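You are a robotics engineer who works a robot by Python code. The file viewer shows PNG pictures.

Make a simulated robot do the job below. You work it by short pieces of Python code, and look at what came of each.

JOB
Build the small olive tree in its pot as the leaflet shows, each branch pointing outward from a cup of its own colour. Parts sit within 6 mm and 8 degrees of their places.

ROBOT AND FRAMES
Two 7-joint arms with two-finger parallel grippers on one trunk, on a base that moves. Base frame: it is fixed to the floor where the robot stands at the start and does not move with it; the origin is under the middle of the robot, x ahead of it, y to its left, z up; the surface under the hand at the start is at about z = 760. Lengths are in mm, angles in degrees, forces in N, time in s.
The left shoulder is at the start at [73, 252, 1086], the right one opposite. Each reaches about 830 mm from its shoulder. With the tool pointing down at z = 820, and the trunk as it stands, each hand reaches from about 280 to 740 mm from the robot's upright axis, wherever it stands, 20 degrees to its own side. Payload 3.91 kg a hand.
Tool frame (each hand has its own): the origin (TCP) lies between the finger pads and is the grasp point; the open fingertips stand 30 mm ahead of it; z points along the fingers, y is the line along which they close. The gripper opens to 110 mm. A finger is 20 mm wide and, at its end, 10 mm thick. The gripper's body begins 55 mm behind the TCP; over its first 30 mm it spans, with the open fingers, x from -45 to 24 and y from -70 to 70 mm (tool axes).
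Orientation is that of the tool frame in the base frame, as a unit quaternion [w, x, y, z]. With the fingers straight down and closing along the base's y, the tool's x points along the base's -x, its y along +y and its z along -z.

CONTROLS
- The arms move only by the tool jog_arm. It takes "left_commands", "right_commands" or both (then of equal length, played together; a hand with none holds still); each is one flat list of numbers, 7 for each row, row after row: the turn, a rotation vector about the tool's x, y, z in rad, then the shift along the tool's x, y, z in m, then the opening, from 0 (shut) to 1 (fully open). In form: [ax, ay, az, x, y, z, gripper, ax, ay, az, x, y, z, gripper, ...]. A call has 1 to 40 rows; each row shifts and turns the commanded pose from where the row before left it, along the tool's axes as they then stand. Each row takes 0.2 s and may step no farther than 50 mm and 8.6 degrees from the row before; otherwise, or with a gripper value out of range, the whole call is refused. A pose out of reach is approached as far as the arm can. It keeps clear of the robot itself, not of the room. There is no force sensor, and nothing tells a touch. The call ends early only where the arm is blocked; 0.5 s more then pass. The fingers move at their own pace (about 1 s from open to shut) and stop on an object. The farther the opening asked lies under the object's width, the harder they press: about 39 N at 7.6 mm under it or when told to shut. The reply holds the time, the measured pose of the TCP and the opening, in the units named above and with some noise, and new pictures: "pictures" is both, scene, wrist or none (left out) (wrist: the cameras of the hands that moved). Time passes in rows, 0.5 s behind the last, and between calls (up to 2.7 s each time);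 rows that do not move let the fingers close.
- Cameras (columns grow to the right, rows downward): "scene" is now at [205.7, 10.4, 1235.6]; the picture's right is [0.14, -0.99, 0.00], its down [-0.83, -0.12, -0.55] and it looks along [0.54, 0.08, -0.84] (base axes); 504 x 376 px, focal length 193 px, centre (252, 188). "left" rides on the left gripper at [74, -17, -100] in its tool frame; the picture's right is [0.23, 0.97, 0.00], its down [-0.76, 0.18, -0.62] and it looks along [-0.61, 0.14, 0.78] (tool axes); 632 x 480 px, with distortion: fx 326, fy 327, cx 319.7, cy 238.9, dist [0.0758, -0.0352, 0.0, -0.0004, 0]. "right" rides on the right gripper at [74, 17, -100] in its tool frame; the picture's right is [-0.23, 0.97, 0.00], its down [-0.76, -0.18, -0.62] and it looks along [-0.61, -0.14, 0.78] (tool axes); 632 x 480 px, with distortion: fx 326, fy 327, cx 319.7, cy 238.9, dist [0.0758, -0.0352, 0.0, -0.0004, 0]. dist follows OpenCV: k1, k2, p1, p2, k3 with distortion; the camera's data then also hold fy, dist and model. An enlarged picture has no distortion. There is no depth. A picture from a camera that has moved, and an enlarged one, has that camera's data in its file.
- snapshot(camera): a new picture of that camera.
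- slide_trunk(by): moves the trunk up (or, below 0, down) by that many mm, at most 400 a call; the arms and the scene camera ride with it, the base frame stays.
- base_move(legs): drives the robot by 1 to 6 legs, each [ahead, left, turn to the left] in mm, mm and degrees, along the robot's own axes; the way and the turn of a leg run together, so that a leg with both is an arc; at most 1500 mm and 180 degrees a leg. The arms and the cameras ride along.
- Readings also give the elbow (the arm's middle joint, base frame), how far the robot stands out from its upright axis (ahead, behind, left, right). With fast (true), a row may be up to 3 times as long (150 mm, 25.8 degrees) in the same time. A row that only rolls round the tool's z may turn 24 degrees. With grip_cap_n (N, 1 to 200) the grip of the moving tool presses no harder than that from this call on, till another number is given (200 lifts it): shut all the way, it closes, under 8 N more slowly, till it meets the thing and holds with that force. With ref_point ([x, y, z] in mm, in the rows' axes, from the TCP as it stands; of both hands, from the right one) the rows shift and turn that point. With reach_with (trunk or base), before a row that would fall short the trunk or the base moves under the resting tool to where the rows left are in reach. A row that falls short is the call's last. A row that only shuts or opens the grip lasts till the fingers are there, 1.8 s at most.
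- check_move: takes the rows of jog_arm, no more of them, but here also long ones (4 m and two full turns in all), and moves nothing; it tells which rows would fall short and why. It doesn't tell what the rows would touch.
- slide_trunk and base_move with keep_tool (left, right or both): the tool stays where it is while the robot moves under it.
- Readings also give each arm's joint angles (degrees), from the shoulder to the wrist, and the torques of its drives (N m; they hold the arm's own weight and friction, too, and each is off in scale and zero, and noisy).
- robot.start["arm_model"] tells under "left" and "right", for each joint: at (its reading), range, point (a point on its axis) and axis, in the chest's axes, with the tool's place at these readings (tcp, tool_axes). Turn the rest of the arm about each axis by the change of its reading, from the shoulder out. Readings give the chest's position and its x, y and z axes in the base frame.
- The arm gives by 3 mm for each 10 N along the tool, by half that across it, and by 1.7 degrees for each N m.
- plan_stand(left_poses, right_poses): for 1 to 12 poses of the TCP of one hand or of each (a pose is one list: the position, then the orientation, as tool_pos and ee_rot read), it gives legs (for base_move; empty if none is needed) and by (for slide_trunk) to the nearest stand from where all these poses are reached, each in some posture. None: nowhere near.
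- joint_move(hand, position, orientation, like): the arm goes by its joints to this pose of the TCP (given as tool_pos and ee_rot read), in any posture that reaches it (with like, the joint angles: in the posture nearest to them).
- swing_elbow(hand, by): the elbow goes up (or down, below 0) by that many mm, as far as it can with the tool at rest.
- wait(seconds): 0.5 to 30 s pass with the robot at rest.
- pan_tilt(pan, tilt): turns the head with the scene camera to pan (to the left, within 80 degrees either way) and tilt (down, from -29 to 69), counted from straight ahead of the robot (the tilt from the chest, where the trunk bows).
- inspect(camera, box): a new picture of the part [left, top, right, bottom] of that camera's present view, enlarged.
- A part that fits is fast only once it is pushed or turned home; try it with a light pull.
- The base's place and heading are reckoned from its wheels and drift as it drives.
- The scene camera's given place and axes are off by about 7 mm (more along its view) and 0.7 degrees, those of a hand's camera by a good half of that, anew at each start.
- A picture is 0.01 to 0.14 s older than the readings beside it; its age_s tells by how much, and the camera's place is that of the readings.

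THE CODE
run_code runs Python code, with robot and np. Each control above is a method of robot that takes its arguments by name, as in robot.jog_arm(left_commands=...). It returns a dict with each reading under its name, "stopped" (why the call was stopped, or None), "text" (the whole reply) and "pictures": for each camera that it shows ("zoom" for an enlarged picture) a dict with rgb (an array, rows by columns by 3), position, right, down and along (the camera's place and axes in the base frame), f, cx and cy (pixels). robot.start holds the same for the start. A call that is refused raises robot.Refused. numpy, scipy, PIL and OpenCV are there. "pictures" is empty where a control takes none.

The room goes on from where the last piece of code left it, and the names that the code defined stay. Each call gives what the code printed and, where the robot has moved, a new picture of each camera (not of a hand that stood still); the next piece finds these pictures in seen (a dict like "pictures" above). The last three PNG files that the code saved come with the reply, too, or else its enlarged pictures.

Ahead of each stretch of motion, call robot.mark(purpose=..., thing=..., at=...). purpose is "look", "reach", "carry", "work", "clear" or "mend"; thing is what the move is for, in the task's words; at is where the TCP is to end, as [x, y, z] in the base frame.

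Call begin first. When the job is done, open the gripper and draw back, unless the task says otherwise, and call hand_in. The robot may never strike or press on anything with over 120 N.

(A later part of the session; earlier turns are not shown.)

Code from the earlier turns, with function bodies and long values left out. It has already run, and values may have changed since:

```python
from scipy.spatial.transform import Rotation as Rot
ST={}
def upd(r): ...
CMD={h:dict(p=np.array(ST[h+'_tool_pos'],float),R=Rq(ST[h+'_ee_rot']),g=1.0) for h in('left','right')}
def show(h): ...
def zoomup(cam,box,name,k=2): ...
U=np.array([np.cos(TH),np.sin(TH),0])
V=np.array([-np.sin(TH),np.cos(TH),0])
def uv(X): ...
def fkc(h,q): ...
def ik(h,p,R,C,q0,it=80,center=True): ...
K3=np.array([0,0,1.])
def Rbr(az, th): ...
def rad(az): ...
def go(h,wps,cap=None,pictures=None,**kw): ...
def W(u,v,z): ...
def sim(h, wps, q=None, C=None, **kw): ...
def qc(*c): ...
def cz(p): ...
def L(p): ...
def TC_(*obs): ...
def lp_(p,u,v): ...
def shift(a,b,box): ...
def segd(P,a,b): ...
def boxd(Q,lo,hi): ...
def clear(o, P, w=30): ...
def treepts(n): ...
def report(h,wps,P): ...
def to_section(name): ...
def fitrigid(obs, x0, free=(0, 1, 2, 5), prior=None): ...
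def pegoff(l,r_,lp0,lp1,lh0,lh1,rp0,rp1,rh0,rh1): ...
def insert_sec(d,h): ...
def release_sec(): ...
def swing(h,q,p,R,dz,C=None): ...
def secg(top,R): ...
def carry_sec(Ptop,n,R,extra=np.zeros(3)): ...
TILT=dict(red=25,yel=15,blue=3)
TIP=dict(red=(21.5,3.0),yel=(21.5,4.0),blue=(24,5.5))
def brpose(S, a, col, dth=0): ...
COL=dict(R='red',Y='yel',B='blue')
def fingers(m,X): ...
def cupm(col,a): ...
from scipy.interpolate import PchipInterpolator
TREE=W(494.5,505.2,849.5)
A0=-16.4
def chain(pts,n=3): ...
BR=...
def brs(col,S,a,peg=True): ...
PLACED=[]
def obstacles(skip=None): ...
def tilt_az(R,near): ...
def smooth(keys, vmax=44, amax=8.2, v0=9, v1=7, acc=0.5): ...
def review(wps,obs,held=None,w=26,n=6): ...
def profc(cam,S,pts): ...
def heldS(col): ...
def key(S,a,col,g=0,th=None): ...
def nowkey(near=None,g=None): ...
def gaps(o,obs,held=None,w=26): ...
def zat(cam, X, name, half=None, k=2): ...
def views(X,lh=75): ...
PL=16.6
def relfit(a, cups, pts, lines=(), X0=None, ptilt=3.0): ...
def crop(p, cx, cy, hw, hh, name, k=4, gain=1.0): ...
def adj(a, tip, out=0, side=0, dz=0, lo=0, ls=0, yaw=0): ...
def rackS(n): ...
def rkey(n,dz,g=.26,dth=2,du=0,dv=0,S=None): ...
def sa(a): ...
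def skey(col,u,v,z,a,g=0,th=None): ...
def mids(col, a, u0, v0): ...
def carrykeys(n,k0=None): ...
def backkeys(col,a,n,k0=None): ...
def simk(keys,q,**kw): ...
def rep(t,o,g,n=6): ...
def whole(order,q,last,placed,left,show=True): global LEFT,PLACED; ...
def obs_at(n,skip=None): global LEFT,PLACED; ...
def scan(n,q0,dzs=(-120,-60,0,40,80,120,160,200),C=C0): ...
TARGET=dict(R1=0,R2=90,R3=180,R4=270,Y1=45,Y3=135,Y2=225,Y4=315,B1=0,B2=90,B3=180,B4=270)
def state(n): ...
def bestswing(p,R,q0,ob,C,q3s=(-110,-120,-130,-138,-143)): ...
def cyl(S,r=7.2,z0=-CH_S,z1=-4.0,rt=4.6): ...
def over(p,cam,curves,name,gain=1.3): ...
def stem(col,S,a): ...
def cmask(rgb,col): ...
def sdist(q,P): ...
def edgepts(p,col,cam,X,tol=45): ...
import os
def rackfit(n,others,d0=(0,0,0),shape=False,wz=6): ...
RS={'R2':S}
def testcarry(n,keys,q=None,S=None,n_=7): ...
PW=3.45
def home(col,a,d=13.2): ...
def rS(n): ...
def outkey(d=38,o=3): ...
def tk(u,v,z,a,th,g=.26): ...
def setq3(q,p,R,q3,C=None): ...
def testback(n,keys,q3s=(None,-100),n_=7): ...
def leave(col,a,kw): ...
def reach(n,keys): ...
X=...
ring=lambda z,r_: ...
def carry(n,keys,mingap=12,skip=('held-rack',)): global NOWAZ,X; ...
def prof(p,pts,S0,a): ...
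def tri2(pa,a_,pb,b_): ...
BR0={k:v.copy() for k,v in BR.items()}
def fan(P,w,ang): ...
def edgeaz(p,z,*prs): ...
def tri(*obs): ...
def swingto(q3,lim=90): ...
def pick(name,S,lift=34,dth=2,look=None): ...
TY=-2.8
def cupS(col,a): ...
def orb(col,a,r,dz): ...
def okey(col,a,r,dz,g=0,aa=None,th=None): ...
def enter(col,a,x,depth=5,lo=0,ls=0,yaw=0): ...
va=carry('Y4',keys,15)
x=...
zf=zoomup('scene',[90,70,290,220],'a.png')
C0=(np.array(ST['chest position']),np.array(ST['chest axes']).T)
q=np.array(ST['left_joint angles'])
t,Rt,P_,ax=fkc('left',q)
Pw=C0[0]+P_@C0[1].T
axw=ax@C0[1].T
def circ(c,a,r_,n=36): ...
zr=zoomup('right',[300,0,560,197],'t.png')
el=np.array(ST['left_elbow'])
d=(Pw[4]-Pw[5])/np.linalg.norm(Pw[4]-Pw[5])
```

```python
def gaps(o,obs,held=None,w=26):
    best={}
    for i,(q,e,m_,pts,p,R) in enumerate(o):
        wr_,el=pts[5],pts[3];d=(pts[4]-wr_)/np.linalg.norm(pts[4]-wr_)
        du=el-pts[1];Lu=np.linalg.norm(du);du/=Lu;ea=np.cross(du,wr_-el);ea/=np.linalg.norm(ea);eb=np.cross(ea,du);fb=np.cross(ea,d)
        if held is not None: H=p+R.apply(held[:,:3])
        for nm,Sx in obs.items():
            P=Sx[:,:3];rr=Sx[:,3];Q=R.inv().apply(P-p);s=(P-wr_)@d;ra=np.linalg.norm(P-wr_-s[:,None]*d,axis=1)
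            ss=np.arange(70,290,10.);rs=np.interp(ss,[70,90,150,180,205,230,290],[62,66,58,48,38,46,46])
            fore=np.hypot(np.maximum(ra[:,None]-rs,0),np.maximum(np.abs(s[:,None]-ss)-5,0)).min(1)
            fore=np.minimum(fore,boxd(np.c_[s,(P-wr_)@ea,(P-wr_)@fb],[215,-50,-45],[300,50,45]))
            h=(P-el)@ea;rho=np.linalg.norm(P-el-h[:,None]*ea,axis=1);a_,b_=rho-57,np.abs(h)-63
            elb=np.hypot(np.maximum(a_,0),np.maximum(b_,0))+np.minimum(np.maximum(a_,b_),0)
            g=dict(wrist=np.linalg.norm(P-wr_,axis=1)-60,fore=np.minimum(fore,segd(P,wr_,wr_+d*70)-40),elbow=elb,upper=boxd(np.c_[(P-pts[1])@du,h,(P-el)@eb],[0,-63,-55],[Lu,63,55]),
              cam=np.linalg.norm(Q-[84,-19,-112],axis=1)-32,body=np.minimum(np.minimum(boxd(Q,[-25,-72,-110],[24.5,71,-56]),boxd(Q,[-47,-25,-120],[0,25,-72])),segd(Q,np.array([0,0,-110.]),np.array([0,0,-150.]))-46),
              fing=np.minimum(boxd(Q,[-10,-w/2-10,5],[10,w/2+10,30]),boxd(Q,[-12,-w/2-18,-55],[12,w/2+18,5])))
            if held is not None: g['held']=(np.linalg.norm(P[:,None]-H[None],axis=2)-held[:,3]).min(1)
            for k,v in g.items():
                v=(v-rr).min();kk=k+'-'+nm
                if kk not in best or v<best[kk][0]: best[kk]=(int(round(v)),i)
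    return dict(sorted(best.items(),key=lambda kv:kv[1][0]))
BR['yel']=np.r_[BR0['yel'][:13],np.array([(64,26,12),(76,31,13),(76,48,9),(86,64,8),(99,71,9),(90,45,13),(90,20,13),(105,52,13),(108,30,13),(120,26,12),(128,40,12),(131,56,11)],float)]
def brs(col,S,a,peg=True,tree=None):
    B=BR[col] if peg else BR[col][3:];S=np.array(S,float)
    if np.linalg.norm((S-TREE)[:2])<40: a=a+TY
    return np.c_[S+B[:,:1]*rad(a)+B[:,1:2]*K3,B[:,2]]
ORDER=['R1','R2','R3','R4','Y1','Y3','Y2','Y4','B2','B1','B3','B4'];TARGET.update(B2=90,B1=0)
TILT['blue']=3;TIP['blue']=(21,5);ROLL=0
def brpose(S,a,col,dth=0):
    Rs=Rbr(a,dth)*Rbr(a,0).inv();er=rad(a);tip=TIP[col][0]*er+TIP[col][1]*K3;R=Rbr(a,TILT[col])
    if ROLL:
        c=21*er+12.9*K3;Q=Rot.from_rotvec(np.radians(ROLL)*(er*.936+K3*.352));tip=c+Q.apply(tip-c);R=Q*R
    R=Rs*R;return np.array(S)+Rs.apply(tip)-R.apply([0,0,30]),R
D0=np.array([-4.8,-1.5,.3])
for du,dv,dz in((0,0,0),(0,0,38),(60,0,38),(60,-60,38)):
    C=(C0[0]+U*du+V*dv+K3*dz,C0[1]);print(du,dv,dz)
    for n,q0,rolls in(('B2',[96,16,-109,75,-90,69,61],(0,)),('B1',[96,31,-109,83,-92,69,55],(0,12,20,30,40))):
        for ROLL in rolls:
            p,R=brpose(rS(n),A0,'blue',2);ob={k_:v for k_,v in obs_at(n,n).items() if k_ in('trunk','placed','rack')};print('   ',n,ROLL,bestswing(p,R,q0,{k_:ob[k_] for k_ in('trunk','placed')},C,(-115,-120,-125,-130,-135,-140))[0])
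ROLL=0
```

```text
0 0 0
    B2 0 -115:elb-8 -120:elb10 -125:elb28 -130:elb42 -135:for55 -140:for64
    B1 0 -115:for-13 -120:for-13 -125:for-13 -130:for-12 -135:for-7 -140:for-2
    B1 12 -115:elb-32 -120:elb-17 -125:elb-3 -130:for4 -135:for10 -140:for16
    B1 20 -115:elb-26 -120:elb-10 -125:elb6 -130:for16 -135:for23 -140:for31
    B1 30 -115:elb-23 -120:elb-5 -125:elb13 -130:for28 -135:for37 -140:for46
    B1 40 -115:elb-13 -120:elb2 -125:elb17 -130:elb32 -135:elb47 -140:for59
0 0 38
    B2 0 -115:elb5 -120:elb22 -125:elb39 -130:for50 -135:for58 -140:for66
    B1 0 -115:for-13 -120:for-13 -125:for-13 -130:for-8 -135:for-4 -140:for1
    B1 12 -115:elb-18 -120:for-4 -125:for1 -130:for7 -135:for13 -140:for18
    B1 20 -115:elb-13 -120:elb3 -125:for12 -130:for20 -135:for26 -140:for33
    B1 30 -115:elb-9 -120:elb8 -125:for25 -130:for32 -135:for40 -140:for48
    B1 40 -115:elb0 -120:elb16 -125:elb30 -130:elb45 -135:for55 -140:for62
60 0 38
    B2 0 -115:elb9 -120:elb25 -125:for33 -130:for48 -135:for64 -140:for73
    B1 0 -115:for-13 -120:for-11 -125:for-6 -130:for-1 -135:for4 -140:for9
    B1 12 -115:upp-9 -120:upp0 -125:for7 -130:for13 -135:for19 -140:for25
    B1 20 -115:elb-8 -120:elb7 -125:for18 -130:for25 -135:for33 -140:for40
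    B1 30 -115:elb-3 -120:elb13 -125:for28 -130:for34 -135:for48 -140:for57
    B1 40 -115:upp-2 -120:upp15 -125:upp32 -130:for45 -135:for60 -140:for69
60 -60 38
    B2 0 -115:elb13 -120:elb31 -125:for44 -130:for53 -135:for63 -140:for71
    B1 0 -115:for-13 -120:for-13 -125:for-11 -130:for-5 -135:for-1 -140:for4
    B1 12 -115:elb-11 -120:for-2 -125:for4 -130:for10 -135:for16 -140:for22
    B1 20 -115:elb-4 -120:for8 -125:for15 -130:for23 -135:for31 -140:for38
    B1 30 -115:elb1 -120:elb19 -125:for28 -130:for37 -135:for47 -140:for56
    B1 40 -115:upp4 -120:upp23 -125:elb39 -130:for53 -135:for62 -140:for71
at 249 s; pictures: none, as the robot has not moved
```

```python
def Rk(a,th,roll=0,dth=0):
    er=rad(a);return Rbr(a,dth)*Rbr(a,0).inv()*Rot.from_rotvec(np.radians(roll)*(er*.936+K3*.352))*Rbr(a,th)
def pad(k): return tuple(k)+(0,0)[:6-len(k)]
def RK(k): k=pad(k);return Rk(k[1],k[2],k[4],k[5])
def smooth(keys,vmax=44,amax=8.2,v0=9,v1=7,acc=.5):
    Kk=np.array([[*k[0],*pad(k)[1:]] for k in keys],float)
    def ang(X): D=np.diff(X,axis=0);return np.sqrt((D[:,3]+.352*D[:,6])**2+(D[:,4]+D[:,7])**2+(.94*D[:,6])**2)*(1.04 if np.abs(X[:,6]).max() else 1)
    d=np.maximum(np.linalg.norm(np.diff(Kk[:,:3],axis=0),axis=1),ang(Kk)*vmax/amax)+1e-3
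    s=np.r_[0,np.cumsum(d)];X=PchipInterpolator(s,Kk)(np.linspace(0,s[-1],1500))
    dl=np.linalg.norm(np.diff(X[:,:3],axis=0),axis=1);L_=np.r_[0,np.cumsum(np.maximum(dl,ang(X)*vmax/amax))]
    v=np.minimum(vmax,np.minimum(v0+acc*L_,v1+acc*(L_[-1]-L_)));t=np.r_[0,np.cumsum(np.diff(L_)/v[1:])];n=int(np.ceil(t[-1]))
    Y=np.array([np.interp(np.linspace(0,t[-1],n+1)[1:],t,X[:,j]) for j in range(8)]).T
    return [dict(p=y[:3],R=Rk(y[3],y[4],y[6],y[7]),g=y[5],step=49.9,astep=8.55) for y in Y]
def rkey(n,dz,g=.26,dth=2,du=0,dv=0,S=None):
    col=COL[n[0]];p,R=brpose(rackS(n) if S is None else S,A0,col,dth);p=p+K3*dz+U*du+V*dv
    return (p,A0,TILT[col],g,ROLL,dth) if ROLL else (p,A0,TILT[col]+dth,g)
def key(S,a,col,g=0,th=None):
    p,R=brpose(S,a,col);return (p,a,TILT[col] if th is None else th,g,ROLL,0)
def skey(col,u,v,z,a,g=0,th=None): return key(W(u,v,z),A0+a,col,g,th)
CC=None
def simk(keys,q,**kw):
    c0=dict(CMD['left']);CMD['left'].update(p=keys[0][0],R=RK(keys[0]),g=keys[0][3])
    try: return sim('left',smooth(keys,**kw),q=q,C=CC)
    finally: CMD['left'].update(c0)
def testback(n,keys,q3s=(None,-100),n_=7,h=None):
    for q3 in q3s:
        q=setq3(ST['left_joint angles'],keys[0][0],RK(keys[0]),q3 or ST['left_joint angles'][2],CC)
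        o=simk(keys,q,v0=14);rep('back',o,gaps(o,obs_at(n),None,28),n_)
        o2=simk([keys[-1],rkey(n,0,S=rS(n))],o[-1][0]);rep('  grip',o2[-1:],gaps(o2,obs_at(n,n),None,28),n_)
CC=(C0[0]+K3*36,C0[1])
k0=nowkey(g=.24);kw=(k0[0]+K3*36,)+k0[1:];print(uv(kw[0]),kw[1:])
S=rS('B2')
kb=[kw,tk(530,440,1140,-44,6),tk(545,340,1115,-30,6),tk(550,200,1010,-8,5),tk(549,140,940,0,5),rkey('B2',50,S=S)]
testback('B2',kb,(None,-120,-130),7)
keys=[rkey('B2',34,0,S=S),rkey('B2',110,0,dth=1,dv=0,du=-2,S=S),skey('blue',535,230,1080,10),skey('blue',520,400,1165,38),skey('blue',535,490,1168,66),skey('blue',517,536,1162,84),okey('blue',90,29,31)]
testcarry('B2',keys,[105,12,-122,70,-77,59,60],n_=7)
```

```text
[ 528.3   473.09 1125.21] (-63.700478214260954, np.float64(5.8889080249353585), 0.24)
back 14 end [ 101   16 -112   80  -87   68   64] elb [ 423  377 1209] mg 17.7 ik 0.0 fing-placed:7@2 fing-trunk:14@0 elbow-placed:22@13 upper-placed:22@13 fing-rack:23@13 body-placed:37@4 fore-placed:39@13
  grip 1 end [  96   14 -114   74  -89   64   62] elb [ 420  363 1178] mg 33.1 ik 0.0 elbow-placed:0@3 upper-placed:0@3 body-rack:14@3 fing-rack:19@3 fore-placed:24@3 cam-rack:58@3 fore-trunk:62@3
back 14 end [ 107   13 -123   80  -78   60   63] elb [ 428  361 1241] mg 23.1 ik 0.0 fing-placed:7@2 fing-trunk:14@0 fing-rack:23@13 body-placed:37@4 body-rack:54@13 elbow-placed:58@13 upper-placed:58@13
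  grip 1 end [ 102   11 -124   74  -79   57   61] elb [ 427  348 1206] mg 22.6 ik 0.0 body-rack:14@3 fing-rack:19@3 elbow-placed:37@3 upper-placed:37@3 fore-placed:40@3 cam-rack:58@3 elbow-trunk:86@3
back 14 end [ 112   10 -130   80  -70   55   61] elb [ 430  345 1262] mg 16.6 ik 0.0 fing-placed:7@2 fing-trunk:14@0 fing-rack:23@13 body-placed:37@4 body-rack:54@13 body-trunk:66@0 cam-placed:73@0
  grip 1 end [ 105    8 -132   74  -72   52   60] elb [ 430  333 1226] mg 15.1 ik 0.0 body-rack:14@3 fing-rack:19@3 fore-placed:53@3 cam-rack:58@3 elbow-placed:59@3 upper-placed:59@3 wrist-rack:90@3
carry 21 end [ 156   72 -130   91  -73   96  104] elb [ 197  622 1335] mg 14.2 ik 0.0 held-trunk:16@16 held-rack:32@0 held-placed:34@13 fing-rack:36@0 fing-placed:43@12 fing-trunk:46@16 body-rack:51@0
 last 3 end [ 156   72 -130   91  -73   96  104] elb [ 197  622 1335] mg 14.2 ik 0.0 held-trunk:4@2 fing-trunk:44@2 held-placed:48@0 fing-placed:60@0
 seat 3 end [ 153   73 -131   93  -75   93  105] elb [ 195  625 1325] mg 15.0 ik 0.0 fing-trunk:23@2 fing-placed:47@2 body-placed:80@2 body-trunk:85@2 cam-placed:124@2
at 249 s; pictures: none, as the robot has not moved
```

```python
kb=[kw,tk(521,446,1146,-46,6),tk(512,370,1140,-36,6),tk(535,220,1030,-10,5),tk(548,142,942,0,5),rkey('B2',50,S=S)]
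testback('B2',kb,(-124,),7)
robot.mark(purpose='clear',thing='yellow branch',at=list(map(float,kw[0])))
go('left',[dict(g=.24)]);PLACED.append(('yel',315))
ch0=np.array(ST['chest position']);r=upd(robot.slide_trunk(by=36));print(r['stopped']);print(r['text'][:300])
for h in CMD: CMD[h]['p']=CMD[h]['p']+K3*36
show('left');show('right');print(np.array(ST['chest position'])-ch0,ST['chest axes']);CC=None
va=views(cupS('yel',315))
```

```text
back 14 end [ 109   12 -126   80  -75   58   62] elb [ 429  355 1249] mg 21.4 ik 0.0 fing-trunk:11@0 fing-rack:23@13 fing-placed:24@1 body-placed:53@4 body-rack:54@13 elbow-placed:66@13 upper-placed:66@13
  grip 1 end [ 103   10 -127   74  -77   55   61] elb [ 428  342 1214] mg 19.8 ik 0.0 body-rack:14@3 fing-rack:19@3 fore-placed:45@3 elbow-placed:46@3 upper-placed:46@3 cam-rack:58@3 wrist-rack:90@3
left pos [ 640.7  296.5 1090.6] err [-2.83 -1.46  1.39] rot err [0.08 0.23 0.02] grip 25.9 J [127.1, 63.6, -106.3, 96.6, -81.9, 97.0, -14.4]
None
t: 250.6
left_tool_pos: [642.0, 297.0, 1124.5]
left_ee_rot: [-0.023, 0.848, -0.527, -0.049]
left_grip_width: 25.9
left_joint angles: [92.6, 58.7, -72.7, 88.8, -94.3, 108.8, -17.2]
left_joint torques: [15.8, 0.25, 6.48, 0.53, -0.04, 0.12, -0.05]
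left_elbow: [425.9, 476.7, 1247.2]
right_tool_pos: [484
left pos [ 642.   297.  1124.5] err [-1.53 -0.96 -0.71] rot err [0.14 0.33 0.02] grip 25.9 J [92.6, 58.7, -72.7, 88.8, -94.3, 108.8, -17.2]
right pos [ 484.5 -310.2 1325.9] err [ 1.55 -0.86 -1.8 ] rot err [ 0.32  0.06 -0.09] grip 109.8 J [83.7, 29.8, -25.9, 65.3, -58.8, 108.0, -142.7]
[-29.5   9.2  37.4] [[0.9445, -0.2989, -0.1359], [0.3017, 0.9534, 0.0], [0.1296, -0.041, 0.9907]]
at 251 s; pictures: scene, right, left, a.png, b.png, c.png
```

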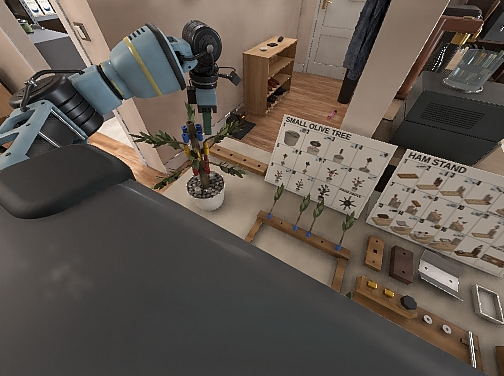

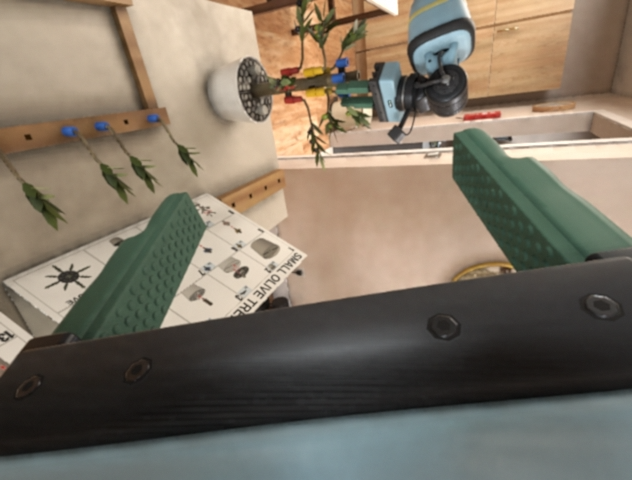

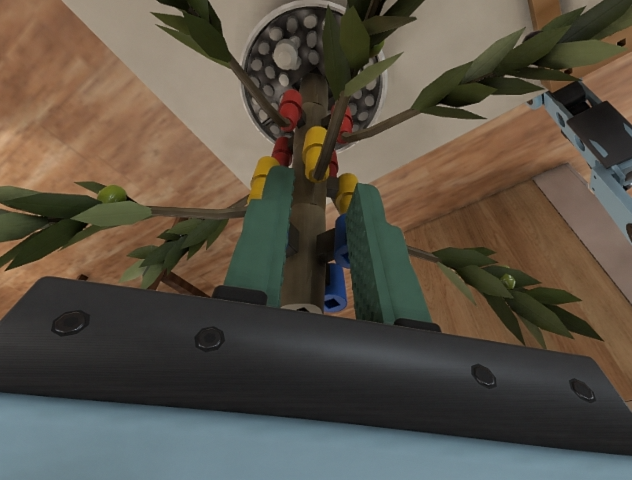

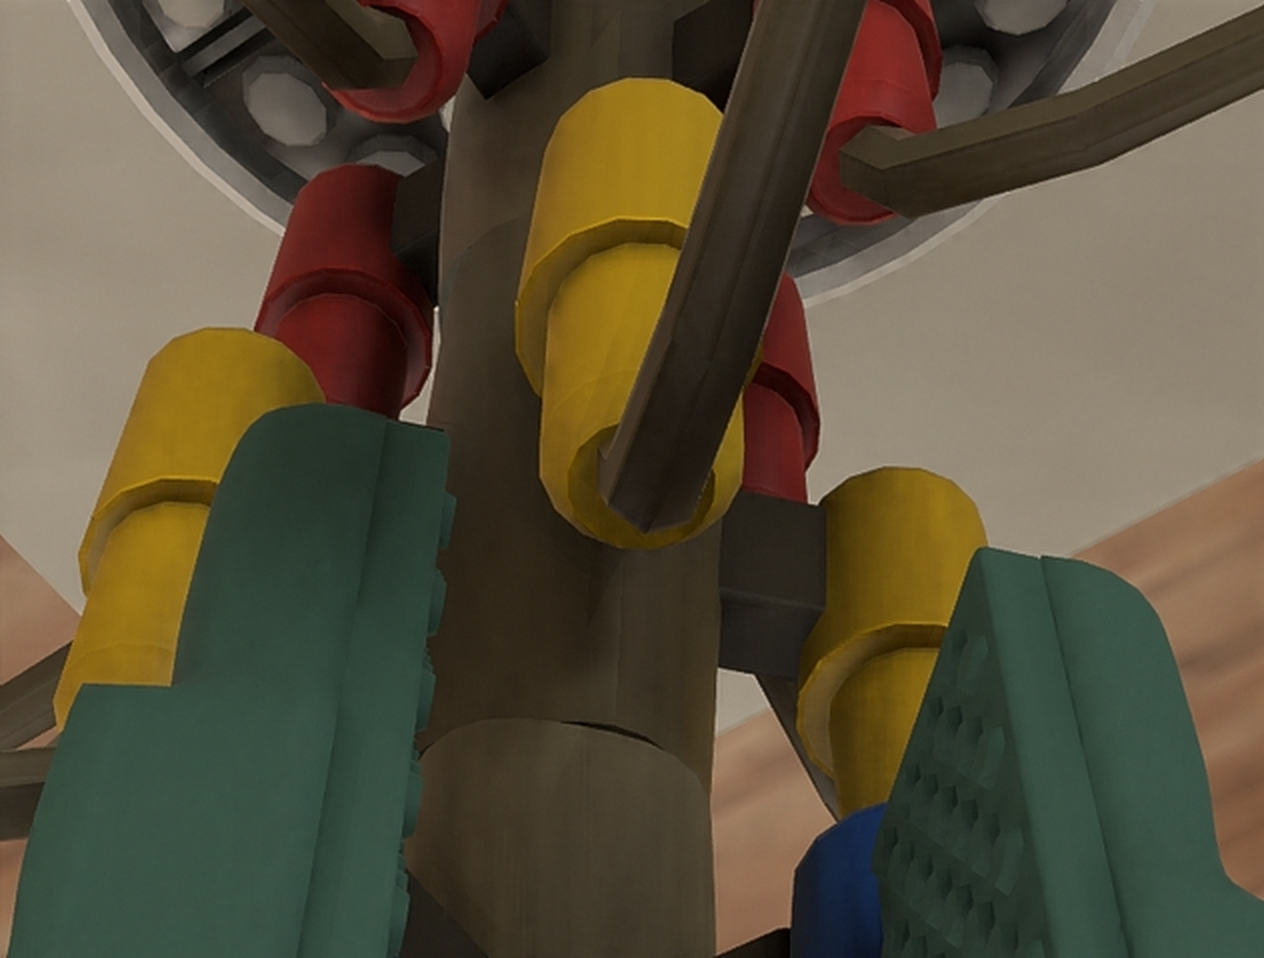

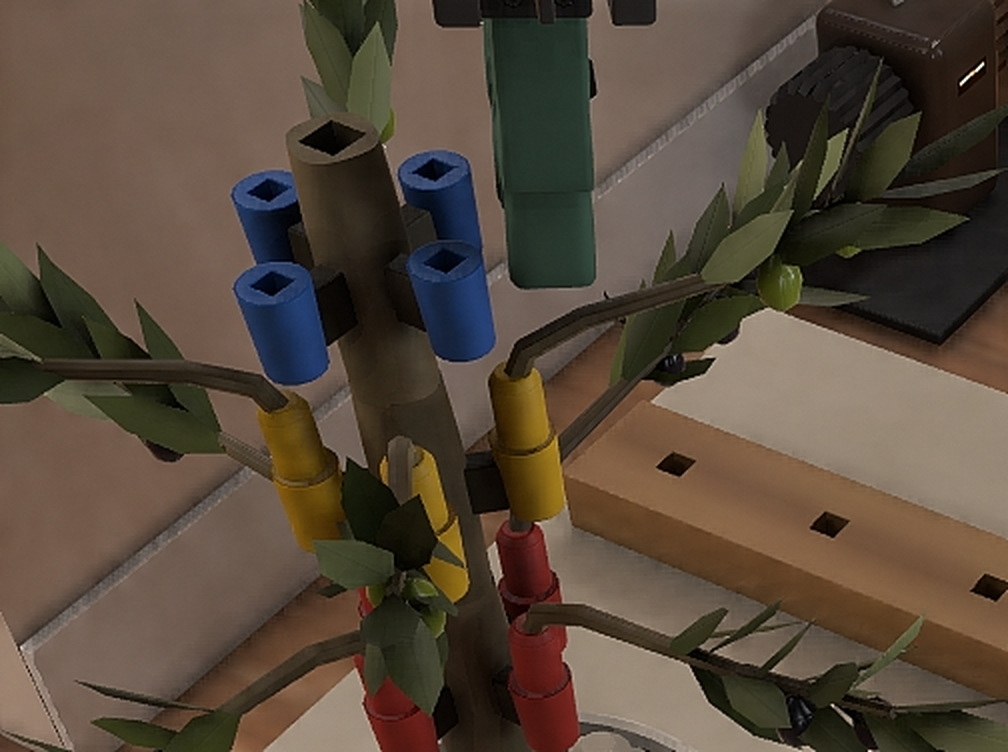

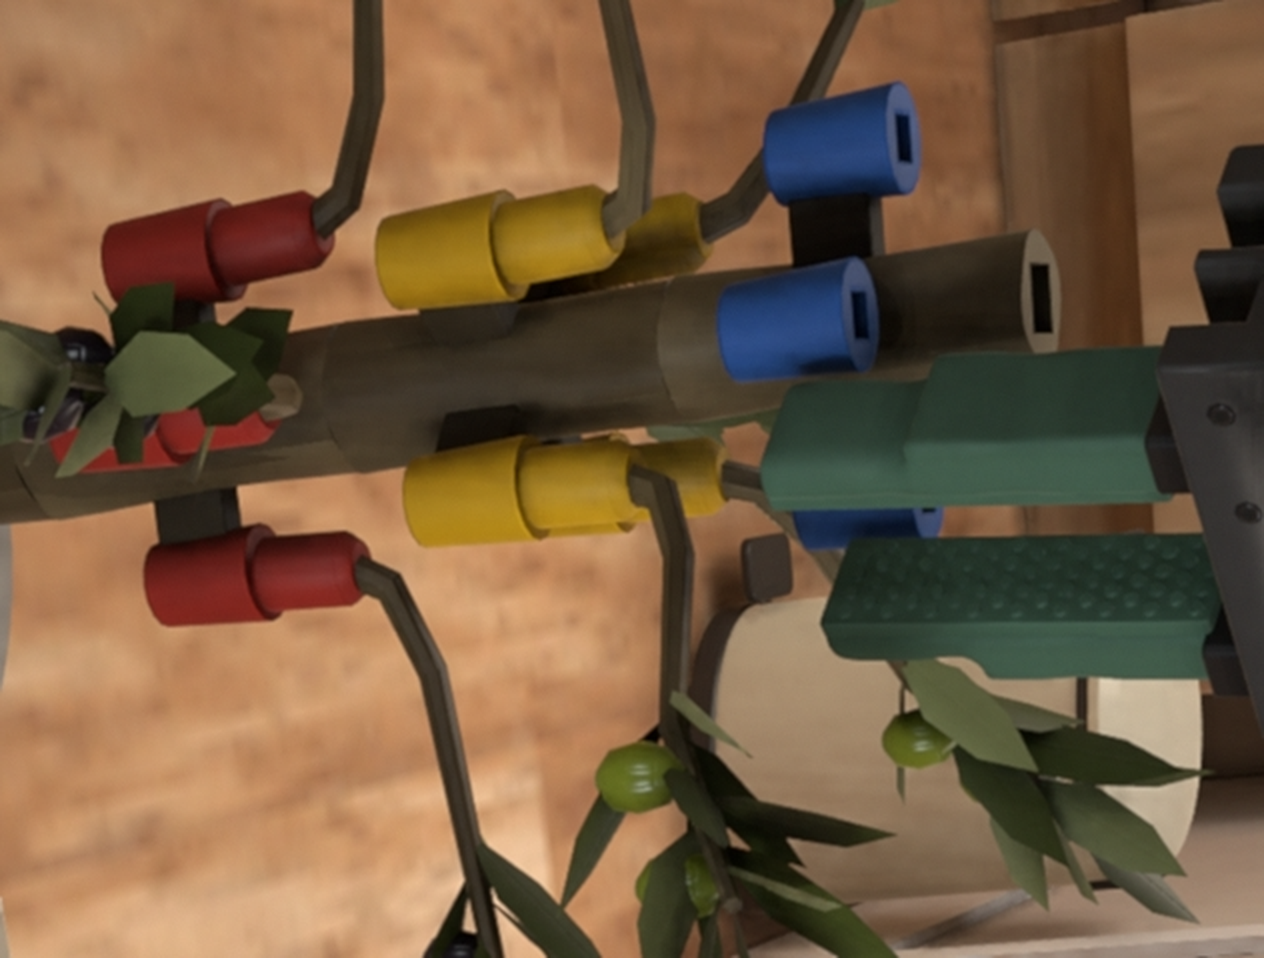

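```python
print(np.round(C0[1],3))
C0=(np.array(ST['chest position']),np.array(ST['chest axes']).T);qn=np.array(ST['left_joint angles'])
print('shoulder',uv(ik('left',CMD['left']['p'],CMD['left']['R'],C0,qn,it=5,center=False)[3][1]),'elbow',uv(ST['left_elbow']))
def sweep(p,R,q0,ob,q3s):
    for q3 in q3s:
        q=setq3(q0,p,R,q3,C0);q,e,m,pts=ik('left',p,R,C0,q,it=6,center=False);o=[(q,e,m,pts,p,R)];rep(f'   {q3}',o,gaps(o,ob,None,28),2);q0=q
for n,q0,rolls in(('B2',[76,16,-90,70,-90,69,61],(0,)),('B1',[76,31,-90,78,-92,69,55],(0,15))):
    for ROLL in rolls:
        p,R=brpose(rS(n),A0,'blue',2);ob={k_:v for k_,v in obs_at(n,n).items() if k_ in('trunk','placed')};print(n,ROLL);sweep(p,R,q0,ob,(-90,-100,-110,-120,-130,-140))
ROLL=0
print('here');sweep(CMD['left']['p'],CMD['left']['R'],qn,{k_:v for k_,v in obstacles().items() if k_ in('trunk','placed')},(-73,-90,-100,-110,-120,-130))
```

```text
[[ 0.91  0.3   0.28]
 [-0.29  0.95 -0.09]
 [-0.29  0.    0.96]]
shoulder [  67.43  314.12 1258.28] elbow [ 267.92  580.39 1247.2 ]
B2 0
   -90 1 end [  73   13  -90   63 -105   78   53] elb [ 369  356 1121] mg 35.8 ik 0.0 elbow-placed:-24@0 fore-placed:2@0
   -100 1 end [  79   12 -100   63  -97   72   55] elb [ 379  353 1144] mg 35.3 ik 0.0 elbow-placed:-28@0 upper-placed:3@0
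   -110 1 end [  84   11 -110   63  -88   67   55] elb [ 387  347 1168] mg 34.0 ik 0.0 elbow-placed:-4@0 upper-placed:1@0
   -120 1 end [  89    9 -120   63  -79   61   54] elb [ 394  336 1191] mg 27.0 ik 0.0 elbow-placed:22@0 upper-placed:27@0
   -130 1 end [  93    6 -130   63  -69   55   52] elb [ 398  321 1212] mg 17.3 ik 0.0 fore-placed:49@0 elbow-placed:54@0
   -140 1 end [  97    2 -140   63  -57   50   49] elb [ 400  300 1232] mg 7.0 ik 0.0 fore-placed:64@0 elbow-placed:78@0
B1 0
   -90 1 end [  73   28  -90   73 -104   76   48] elb [ 349  439 1130] mg 38.8 ik 0.0 elbow-placed:-15@0 fore-placed:-13@0
   -100 1 end [  79   27 -100   73  -97   71   49] elb [ 360  437 1153] mg 44.2 ik 0.0 elbow-placed:-15@0 fore-placed:-13@0
   -110 1 end [  85   26 -110   73  -90   65   49] elb [ 370  431 1177] mg 37.0 ik 0.0 elbow-placed:-14@0 fore-placed:-13@0
   -120 1 end [  90   24 -120   73  -83   59   49] elb [ 379  420 1200] mg 27.0 ik 0.0 fore-placed:-13@0 elbow-placed:-12@0
   -130 1 end [  95   20 -130   73  -74   54   48] elb [ 387  405 1223] mg 17.0 ik 0.0 fore-placed:-12@0 elbow-placed:6@0
   -140 1 end [  99   16 -140   73  -64   47   45] elb [ 394  385 1244] mg 7.0 ik 0.0 fore-placed:-3@0 elbow-placed:30@0
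B1 15
   -90 1 end [  73   20  -90   68 -113   88   58] elb [ 360  399 1122] mg 27.3 ik 0.0 elbow-placed:-49@0 fore-placed:-13@0
   -100 1 end [  78   20 -100   68 -105   82   59] elb [ 371  396 1145] mg 32.6 ik 0.0 elbow-placed:-46@0 fore-placed:-13@0
   -110 1 end [  84   19 -110   68  -98   77   61] elb [ 380  390 1169] mg 37.0 ik 0.0 elbow-placed:-28@0 fore-placed:-13@0
   -120 1 end [  89   16 -120   68  -90   71   61] elb [ 388  379 1192] mg 27.0 ik 0.0 elbow-placed:-2@0 fore-placed:-1@0
   -130 1 end [  93   13 -130   68  -81   65   60] elb [ 395  364 1214] mg 17.0 ik 0.0 fore-placed:11@0 elbow-placed:27@0
   -140 1 end [  98    9 -140   68  -71   59   59] elb [ 399  344 1234] mg 7.3 ik 0.0 fore-placed:21@0 elbow-placed:48@0
here
   -73 1 end [ 92  59 -73  89 -95 108 -18] elb [ 267  582 1249] mg 6.6 ik 0.0 fing-trunk:3@0 fing-placed:18@0
   -90 1 end [105  60 -90  89 -88 102 -17] elb [ 262  585 1281] mg 13.3 ik 0.0 fing-trunk:3@0 fing-placed:18@0
   -100 1 end [ 112   59 -100   89  -84   98  -18] elb [ 260  584 1300] mg 17.2 ik 0.0 fing-trunk:3@0 fing-placed:18@0
   -110 1 end [ 119   58 -110   89  -81   94  -18] elb [ 259  581 1319] mg 21.1 ik 0.0 fing-trunk:3@0 fing-placed:18@0
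   -120 1 end [ 125   57 -120   89  -77   90  -19] elb [ 258  576 1339] mg 25.3 ik 0.0 fing-trunk:3@0 fing-placed:18@0
   -130 1 end [ 131   54 -130   89  -72   85  -20] elb [ 258  569 1360] mg 17.0 ik 0.0 fing-trunk:3@0 fing-placed:18@0
at 251 s; pictures: none, as the robot has not moved
```

```python
for ROLL in(25,32,40):
    p,R=brpose(rS('B1'),A0,'blue',2);ob={k_:v for k_,v in obs_at('B1','B1').items() if k_ in('trunk','placed','rack')};print('B1',ROLL);sweep(p,R,[76,31,-90,78,-92,69,55],ob,(-120,-125,-130,-135))
ROLL=0
kb[0]=nowkey();testback('B2',kb,(-115,-125,-132),7)
```

```text
B1 25
   -120 1 end [  87   11 -120   62  -92   79   66] elb [ 391  347 1180] mg 27.0 ik 0.0 elbow-placed:5@0 fore-placed:12@0
   -125 1 end [  89    9 -125   62  -88   77   66] elb [ 394  340 1190] mg 22.0 ik 0.0 fore-placed:19@0 elbow-placed:22@0
   -130 1 end [  91    8 -130   62  -83   74   65] elb [ 396  332 1200] mg 17.0 ik 0.0 fore-placed:26@0 elbow-placed:37@0
   -135 1 end [  93    6 -135   62  -79   71   65] elb [ 398  323 1210] mg 12.0 ik 0.0 fore-placed:33@0 body-rack:47@0
B1 32
   -120 1 end [  85    6 -120   55  -94   85   67] elb [ 389  321 1168] mg 27.0 ik 0.0 elbow-placed:13@0 upper-placed:14@0
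   -125 1 end [  87    5 -125   55  -90   83   68] elb [ 392  315 1177] mg 22.0 ik 0.0 elbow-placed:26@0 upper-placed:28@0
   -130 1 end [  89    3 -130   55  -85   80   67] elb [ 394  308 1186] mg 17.0 ik 0.0 body-rack:34@0 fore-placed:36@0
   -135 1 end [  90    2 -135   55  -80   77   67] elb [ 395  300 1195] mg 12.0 ik 0.0 body-rack:34@0 fore-placed:43@0
B1 40
   -120 1 end [  82    1 -120   46  -97   92   68] elb [ 383  289 1151] mg 23.5 ik 0.0 elbow-placed:20@0 upper-placed:21@0
   -125 1 end [  83    0 -125   46  -92   89   68] elb [ 385  284 1158] mg 22.0 ik 0.0 body-rack:21@0 elbow-placed:30@0
   -130 1 end [  85   -2 -130   46  -87   87   68] elb [ 386  279 1165] mg 17.0 ik 0.0 body-rack:21@0 wrist-rack:41@0
   -135 1 end [  86   -3 -135   46  -82   85   68] elb [ 388  272 1172] mg 12.0 ik 0.0 body-rack:21@0 wrist-rack:41@0
back 14 end [  94   11 -118   70  -78   64   57] elb [ 398  351 1224] mg 21.5 ik 0.0 fing-trunk:11@0 fing-rack:23@13 fing-placed:24@1 elbow-placed:44@13 upper-placed:47@13 body-placed:53@4 body-rack:54@13
  grip 1 end [  88    9 -119   63  -80   61   54] elb [ 394  336 1190] mg 27.6 ik 0.0 body-rack:14@3 fing-rack:19@3 elbow-placed:20@3 upper-placed:25@3 fore-placed:35@3 cam-rack:58@3 wrist-rack:90@3
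back 14 end [  98    9 -126   70  -71   59   55] elb [ 400  339 1244] mg 20.9 ik 0.0 fing-trunk:11@0 fing-rack:23@13 fing-placed:24@1 body-placed:53@4 body-rack:54@13 body-trunk:67@0 elbow-placed:69@13
  grip 1 end [  92    7 -127   63  -72   57   53] elb [ 397  325 1207] mg 19.8 ik 0.0 body-rack:14@3 fing-rack:19@3 fore-placed:46@3 elbow-placed:47@3 upper-placed:47@3 cam-rack:58@3 wrist-rack:90@3
back 14 end [ 101    7 -132   70  -65   56   54] elb [ 401  328 1257] mg 15.4 ik 0.0 fing-trunk:11@0 fing-rack:23@13 fing-placed:24@1 body-placed:53@4 body-rack:54@13 body-trunk:67@0 cam-placed:75@0
  grip 1 end [  94    5 -133   63  -66   54   51] elb [ 399  315 1218] mg 14.3 ik 0.0 body-rack:14@3 fing-rack:19@3 fore-placed:54@3 cam-rack:58@3 elbow-placed:61@3 upper-placed:61@3 wrist-rack:90@3
at 251 s; pictures: none, as the robot has not moved
```

```python
robot.mark(purpose='reach',thing='blue branch',at=list(map(float,rkey('B2',0,S=rS('B2'))[0])))
swingto(-127,120)
wp=smooth([nowkey()]+kb[1:],v0=14);o,g=review(wp,obstacles(),None,28)
if min(v[0] for v in g.values())>8:
    reach('B2',kb);NOWAZ=A0
    S,d,sh=rackfit('B2',['B1','B3'],D0,False,2);print(uv(S))
    zoomup('scene',[130,90,350,290],'c.png')
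    o=simk([nowkey(),rkey('B2',0,S=S)],ST['left_joint angles']);rep('down',o,gaps(o,obstacles('B2'),None,28))
```

```text
swing 105 None
left pos [ 641.4  297.6 1125.7] err [-2.13 -0.36  0.49] rot err [0.28 0.11 0.  ] grip 25.9 J [129.2, 55.3, -126.0, 88.9, -73.9, 87.4, -19.3]
[ 259.12  572.89 1354.3 ]
14 rows; end [  99.    9. -127.   70.  -70.   59.   55.] margin 20.1 at 13 [  99.    9. -127.   70.  -70.   59.   55.] ikerr 0.0 [('fing-trunk', (11, 0)), ('fing-rack', (23, 13)), ('fing-placed', (24, 1)), ('body-placed', (53, 4)), ('body-rack', (54, 13)), ('body-trunk', (67, 0))]
left pos [561.8 -31.4 890.3] err [-2.55  0.02 -1.15] rot err [0.02 0.21 0.4 ] grip 29.2 J [96.9, 10.1, -123.2, 70.7, -73.5, 61.2, 56.6]
elbow [ 397.26  344.08 1236.3 ] chest [60.7, 46.8, 1259.8]
B2 offset [-3.18 -1.66  1.17] shape [  6.98 -20.5   -3.8    4.9 ] others [ 0.25  0.09 -0.08  0.  ] inliers 0.48
[526.72 134.54 808.17]
down 4 end [  91    7 -124   63  -75   59   53] elb [ 396  329 1200] mg 22.9 ik 0.0 body-rack:13@3 fing-rack:18@3 elbow-placed:37@3 upper-placed:39@3 fore-placed:42@3 cam-rack:58@3
at 256 s; pictures: scene, left, a.png, c.png
```

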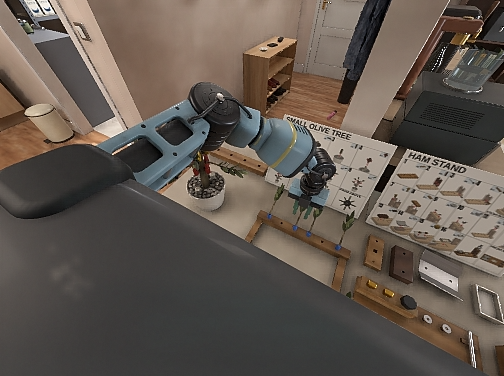

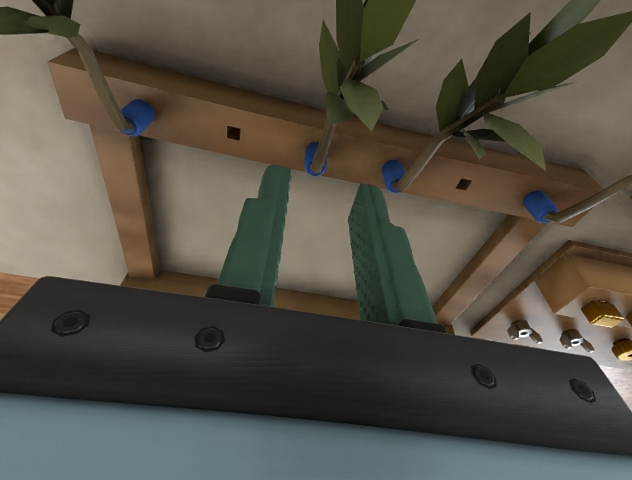

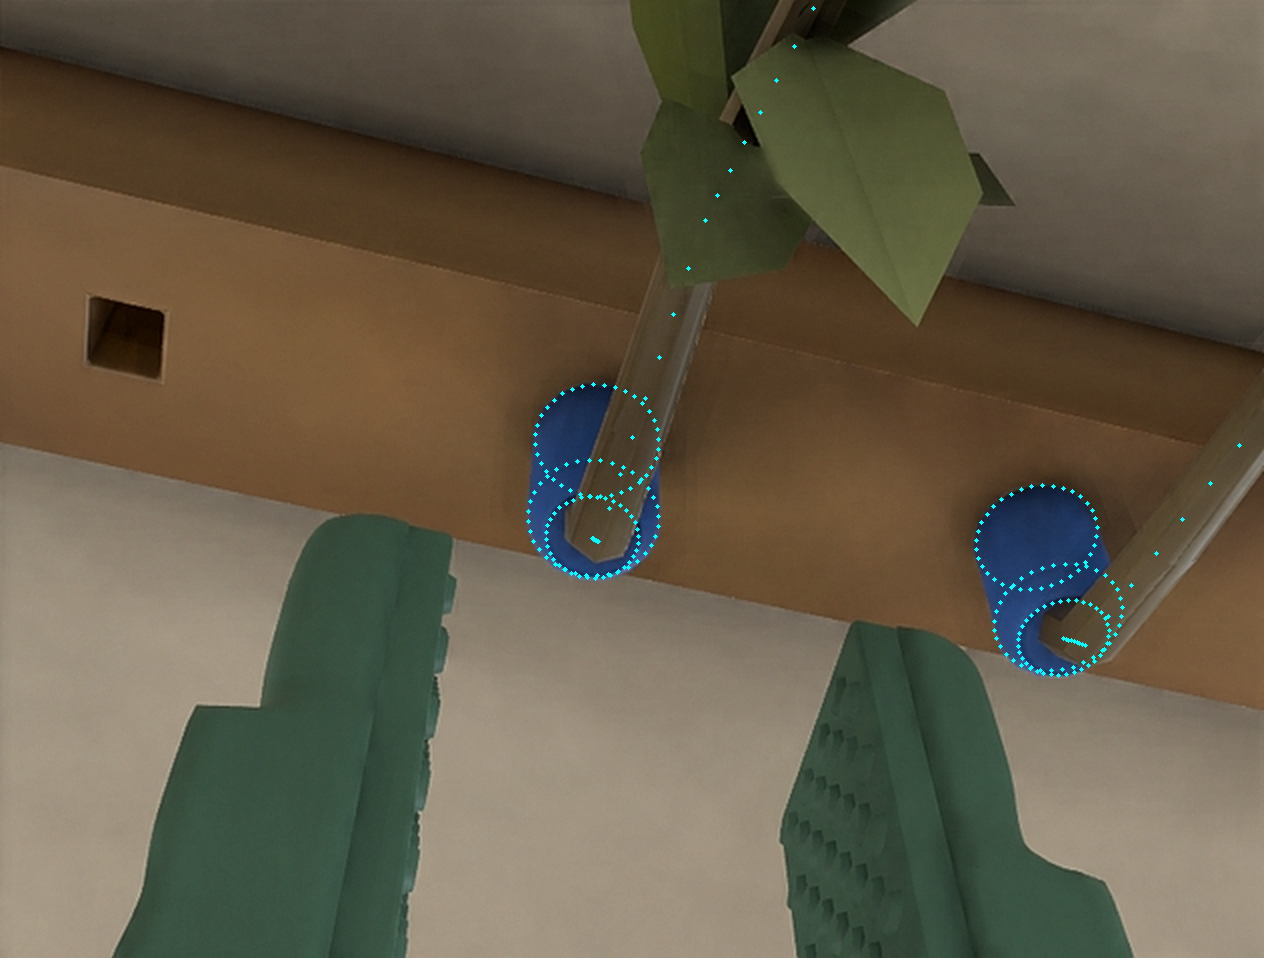

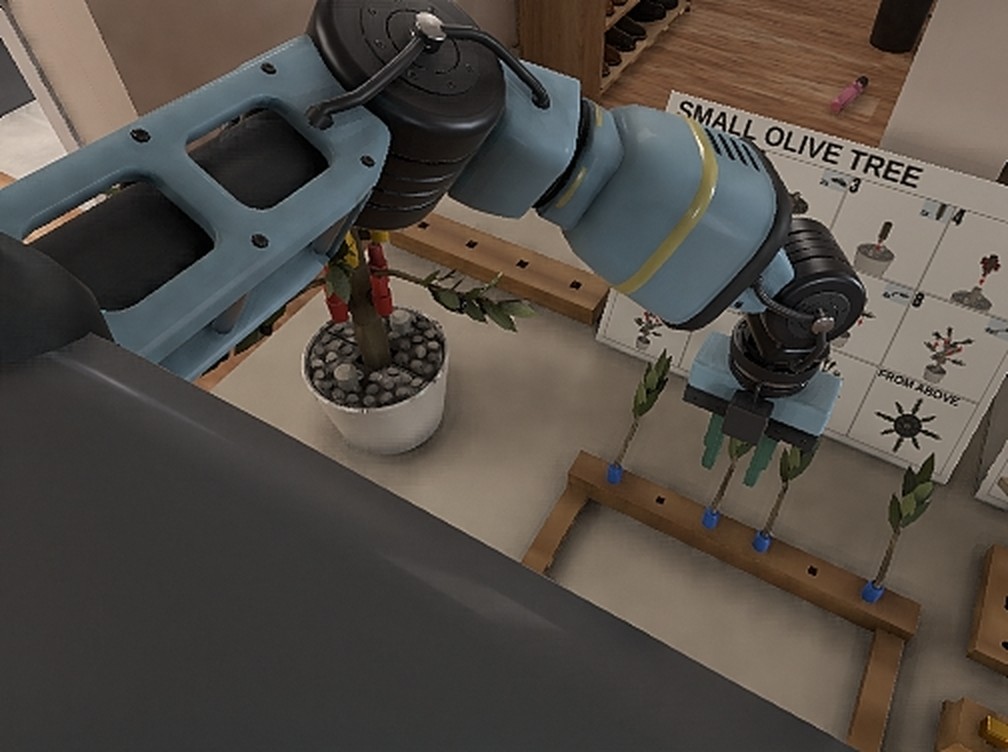

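```python
RS['B2']=S
zg=pick('B2',S,look=lambda:(zoomup('scene',[130,90,350,290],'c.png'),print(uv(ST['left_elbow']))));zl=zoomup('left',[250,90,410,250],'b.png')
```

```text
left pos [563.4 -31.3 842.8] err [-2.45  0.75  0.48] rot err [0.11 0.08 0.28] grip 4.4 J [90.8, 7.4, -124.1, 63.5, -74.9, 58.8, 54.0]
[ 396.37  330.22 1199.5 ]
left pos [564.8 -33.7 877.6] err [-1.05 -1.65  1.28] rot err [0.11 0.08 0.28] grip 4.4 J [95.6, 8.9, -124.2, 68.3, -73.2, 60.2, 55.6]
at 259 s; pictures: scene, left, a.png, c.png, b.png
```

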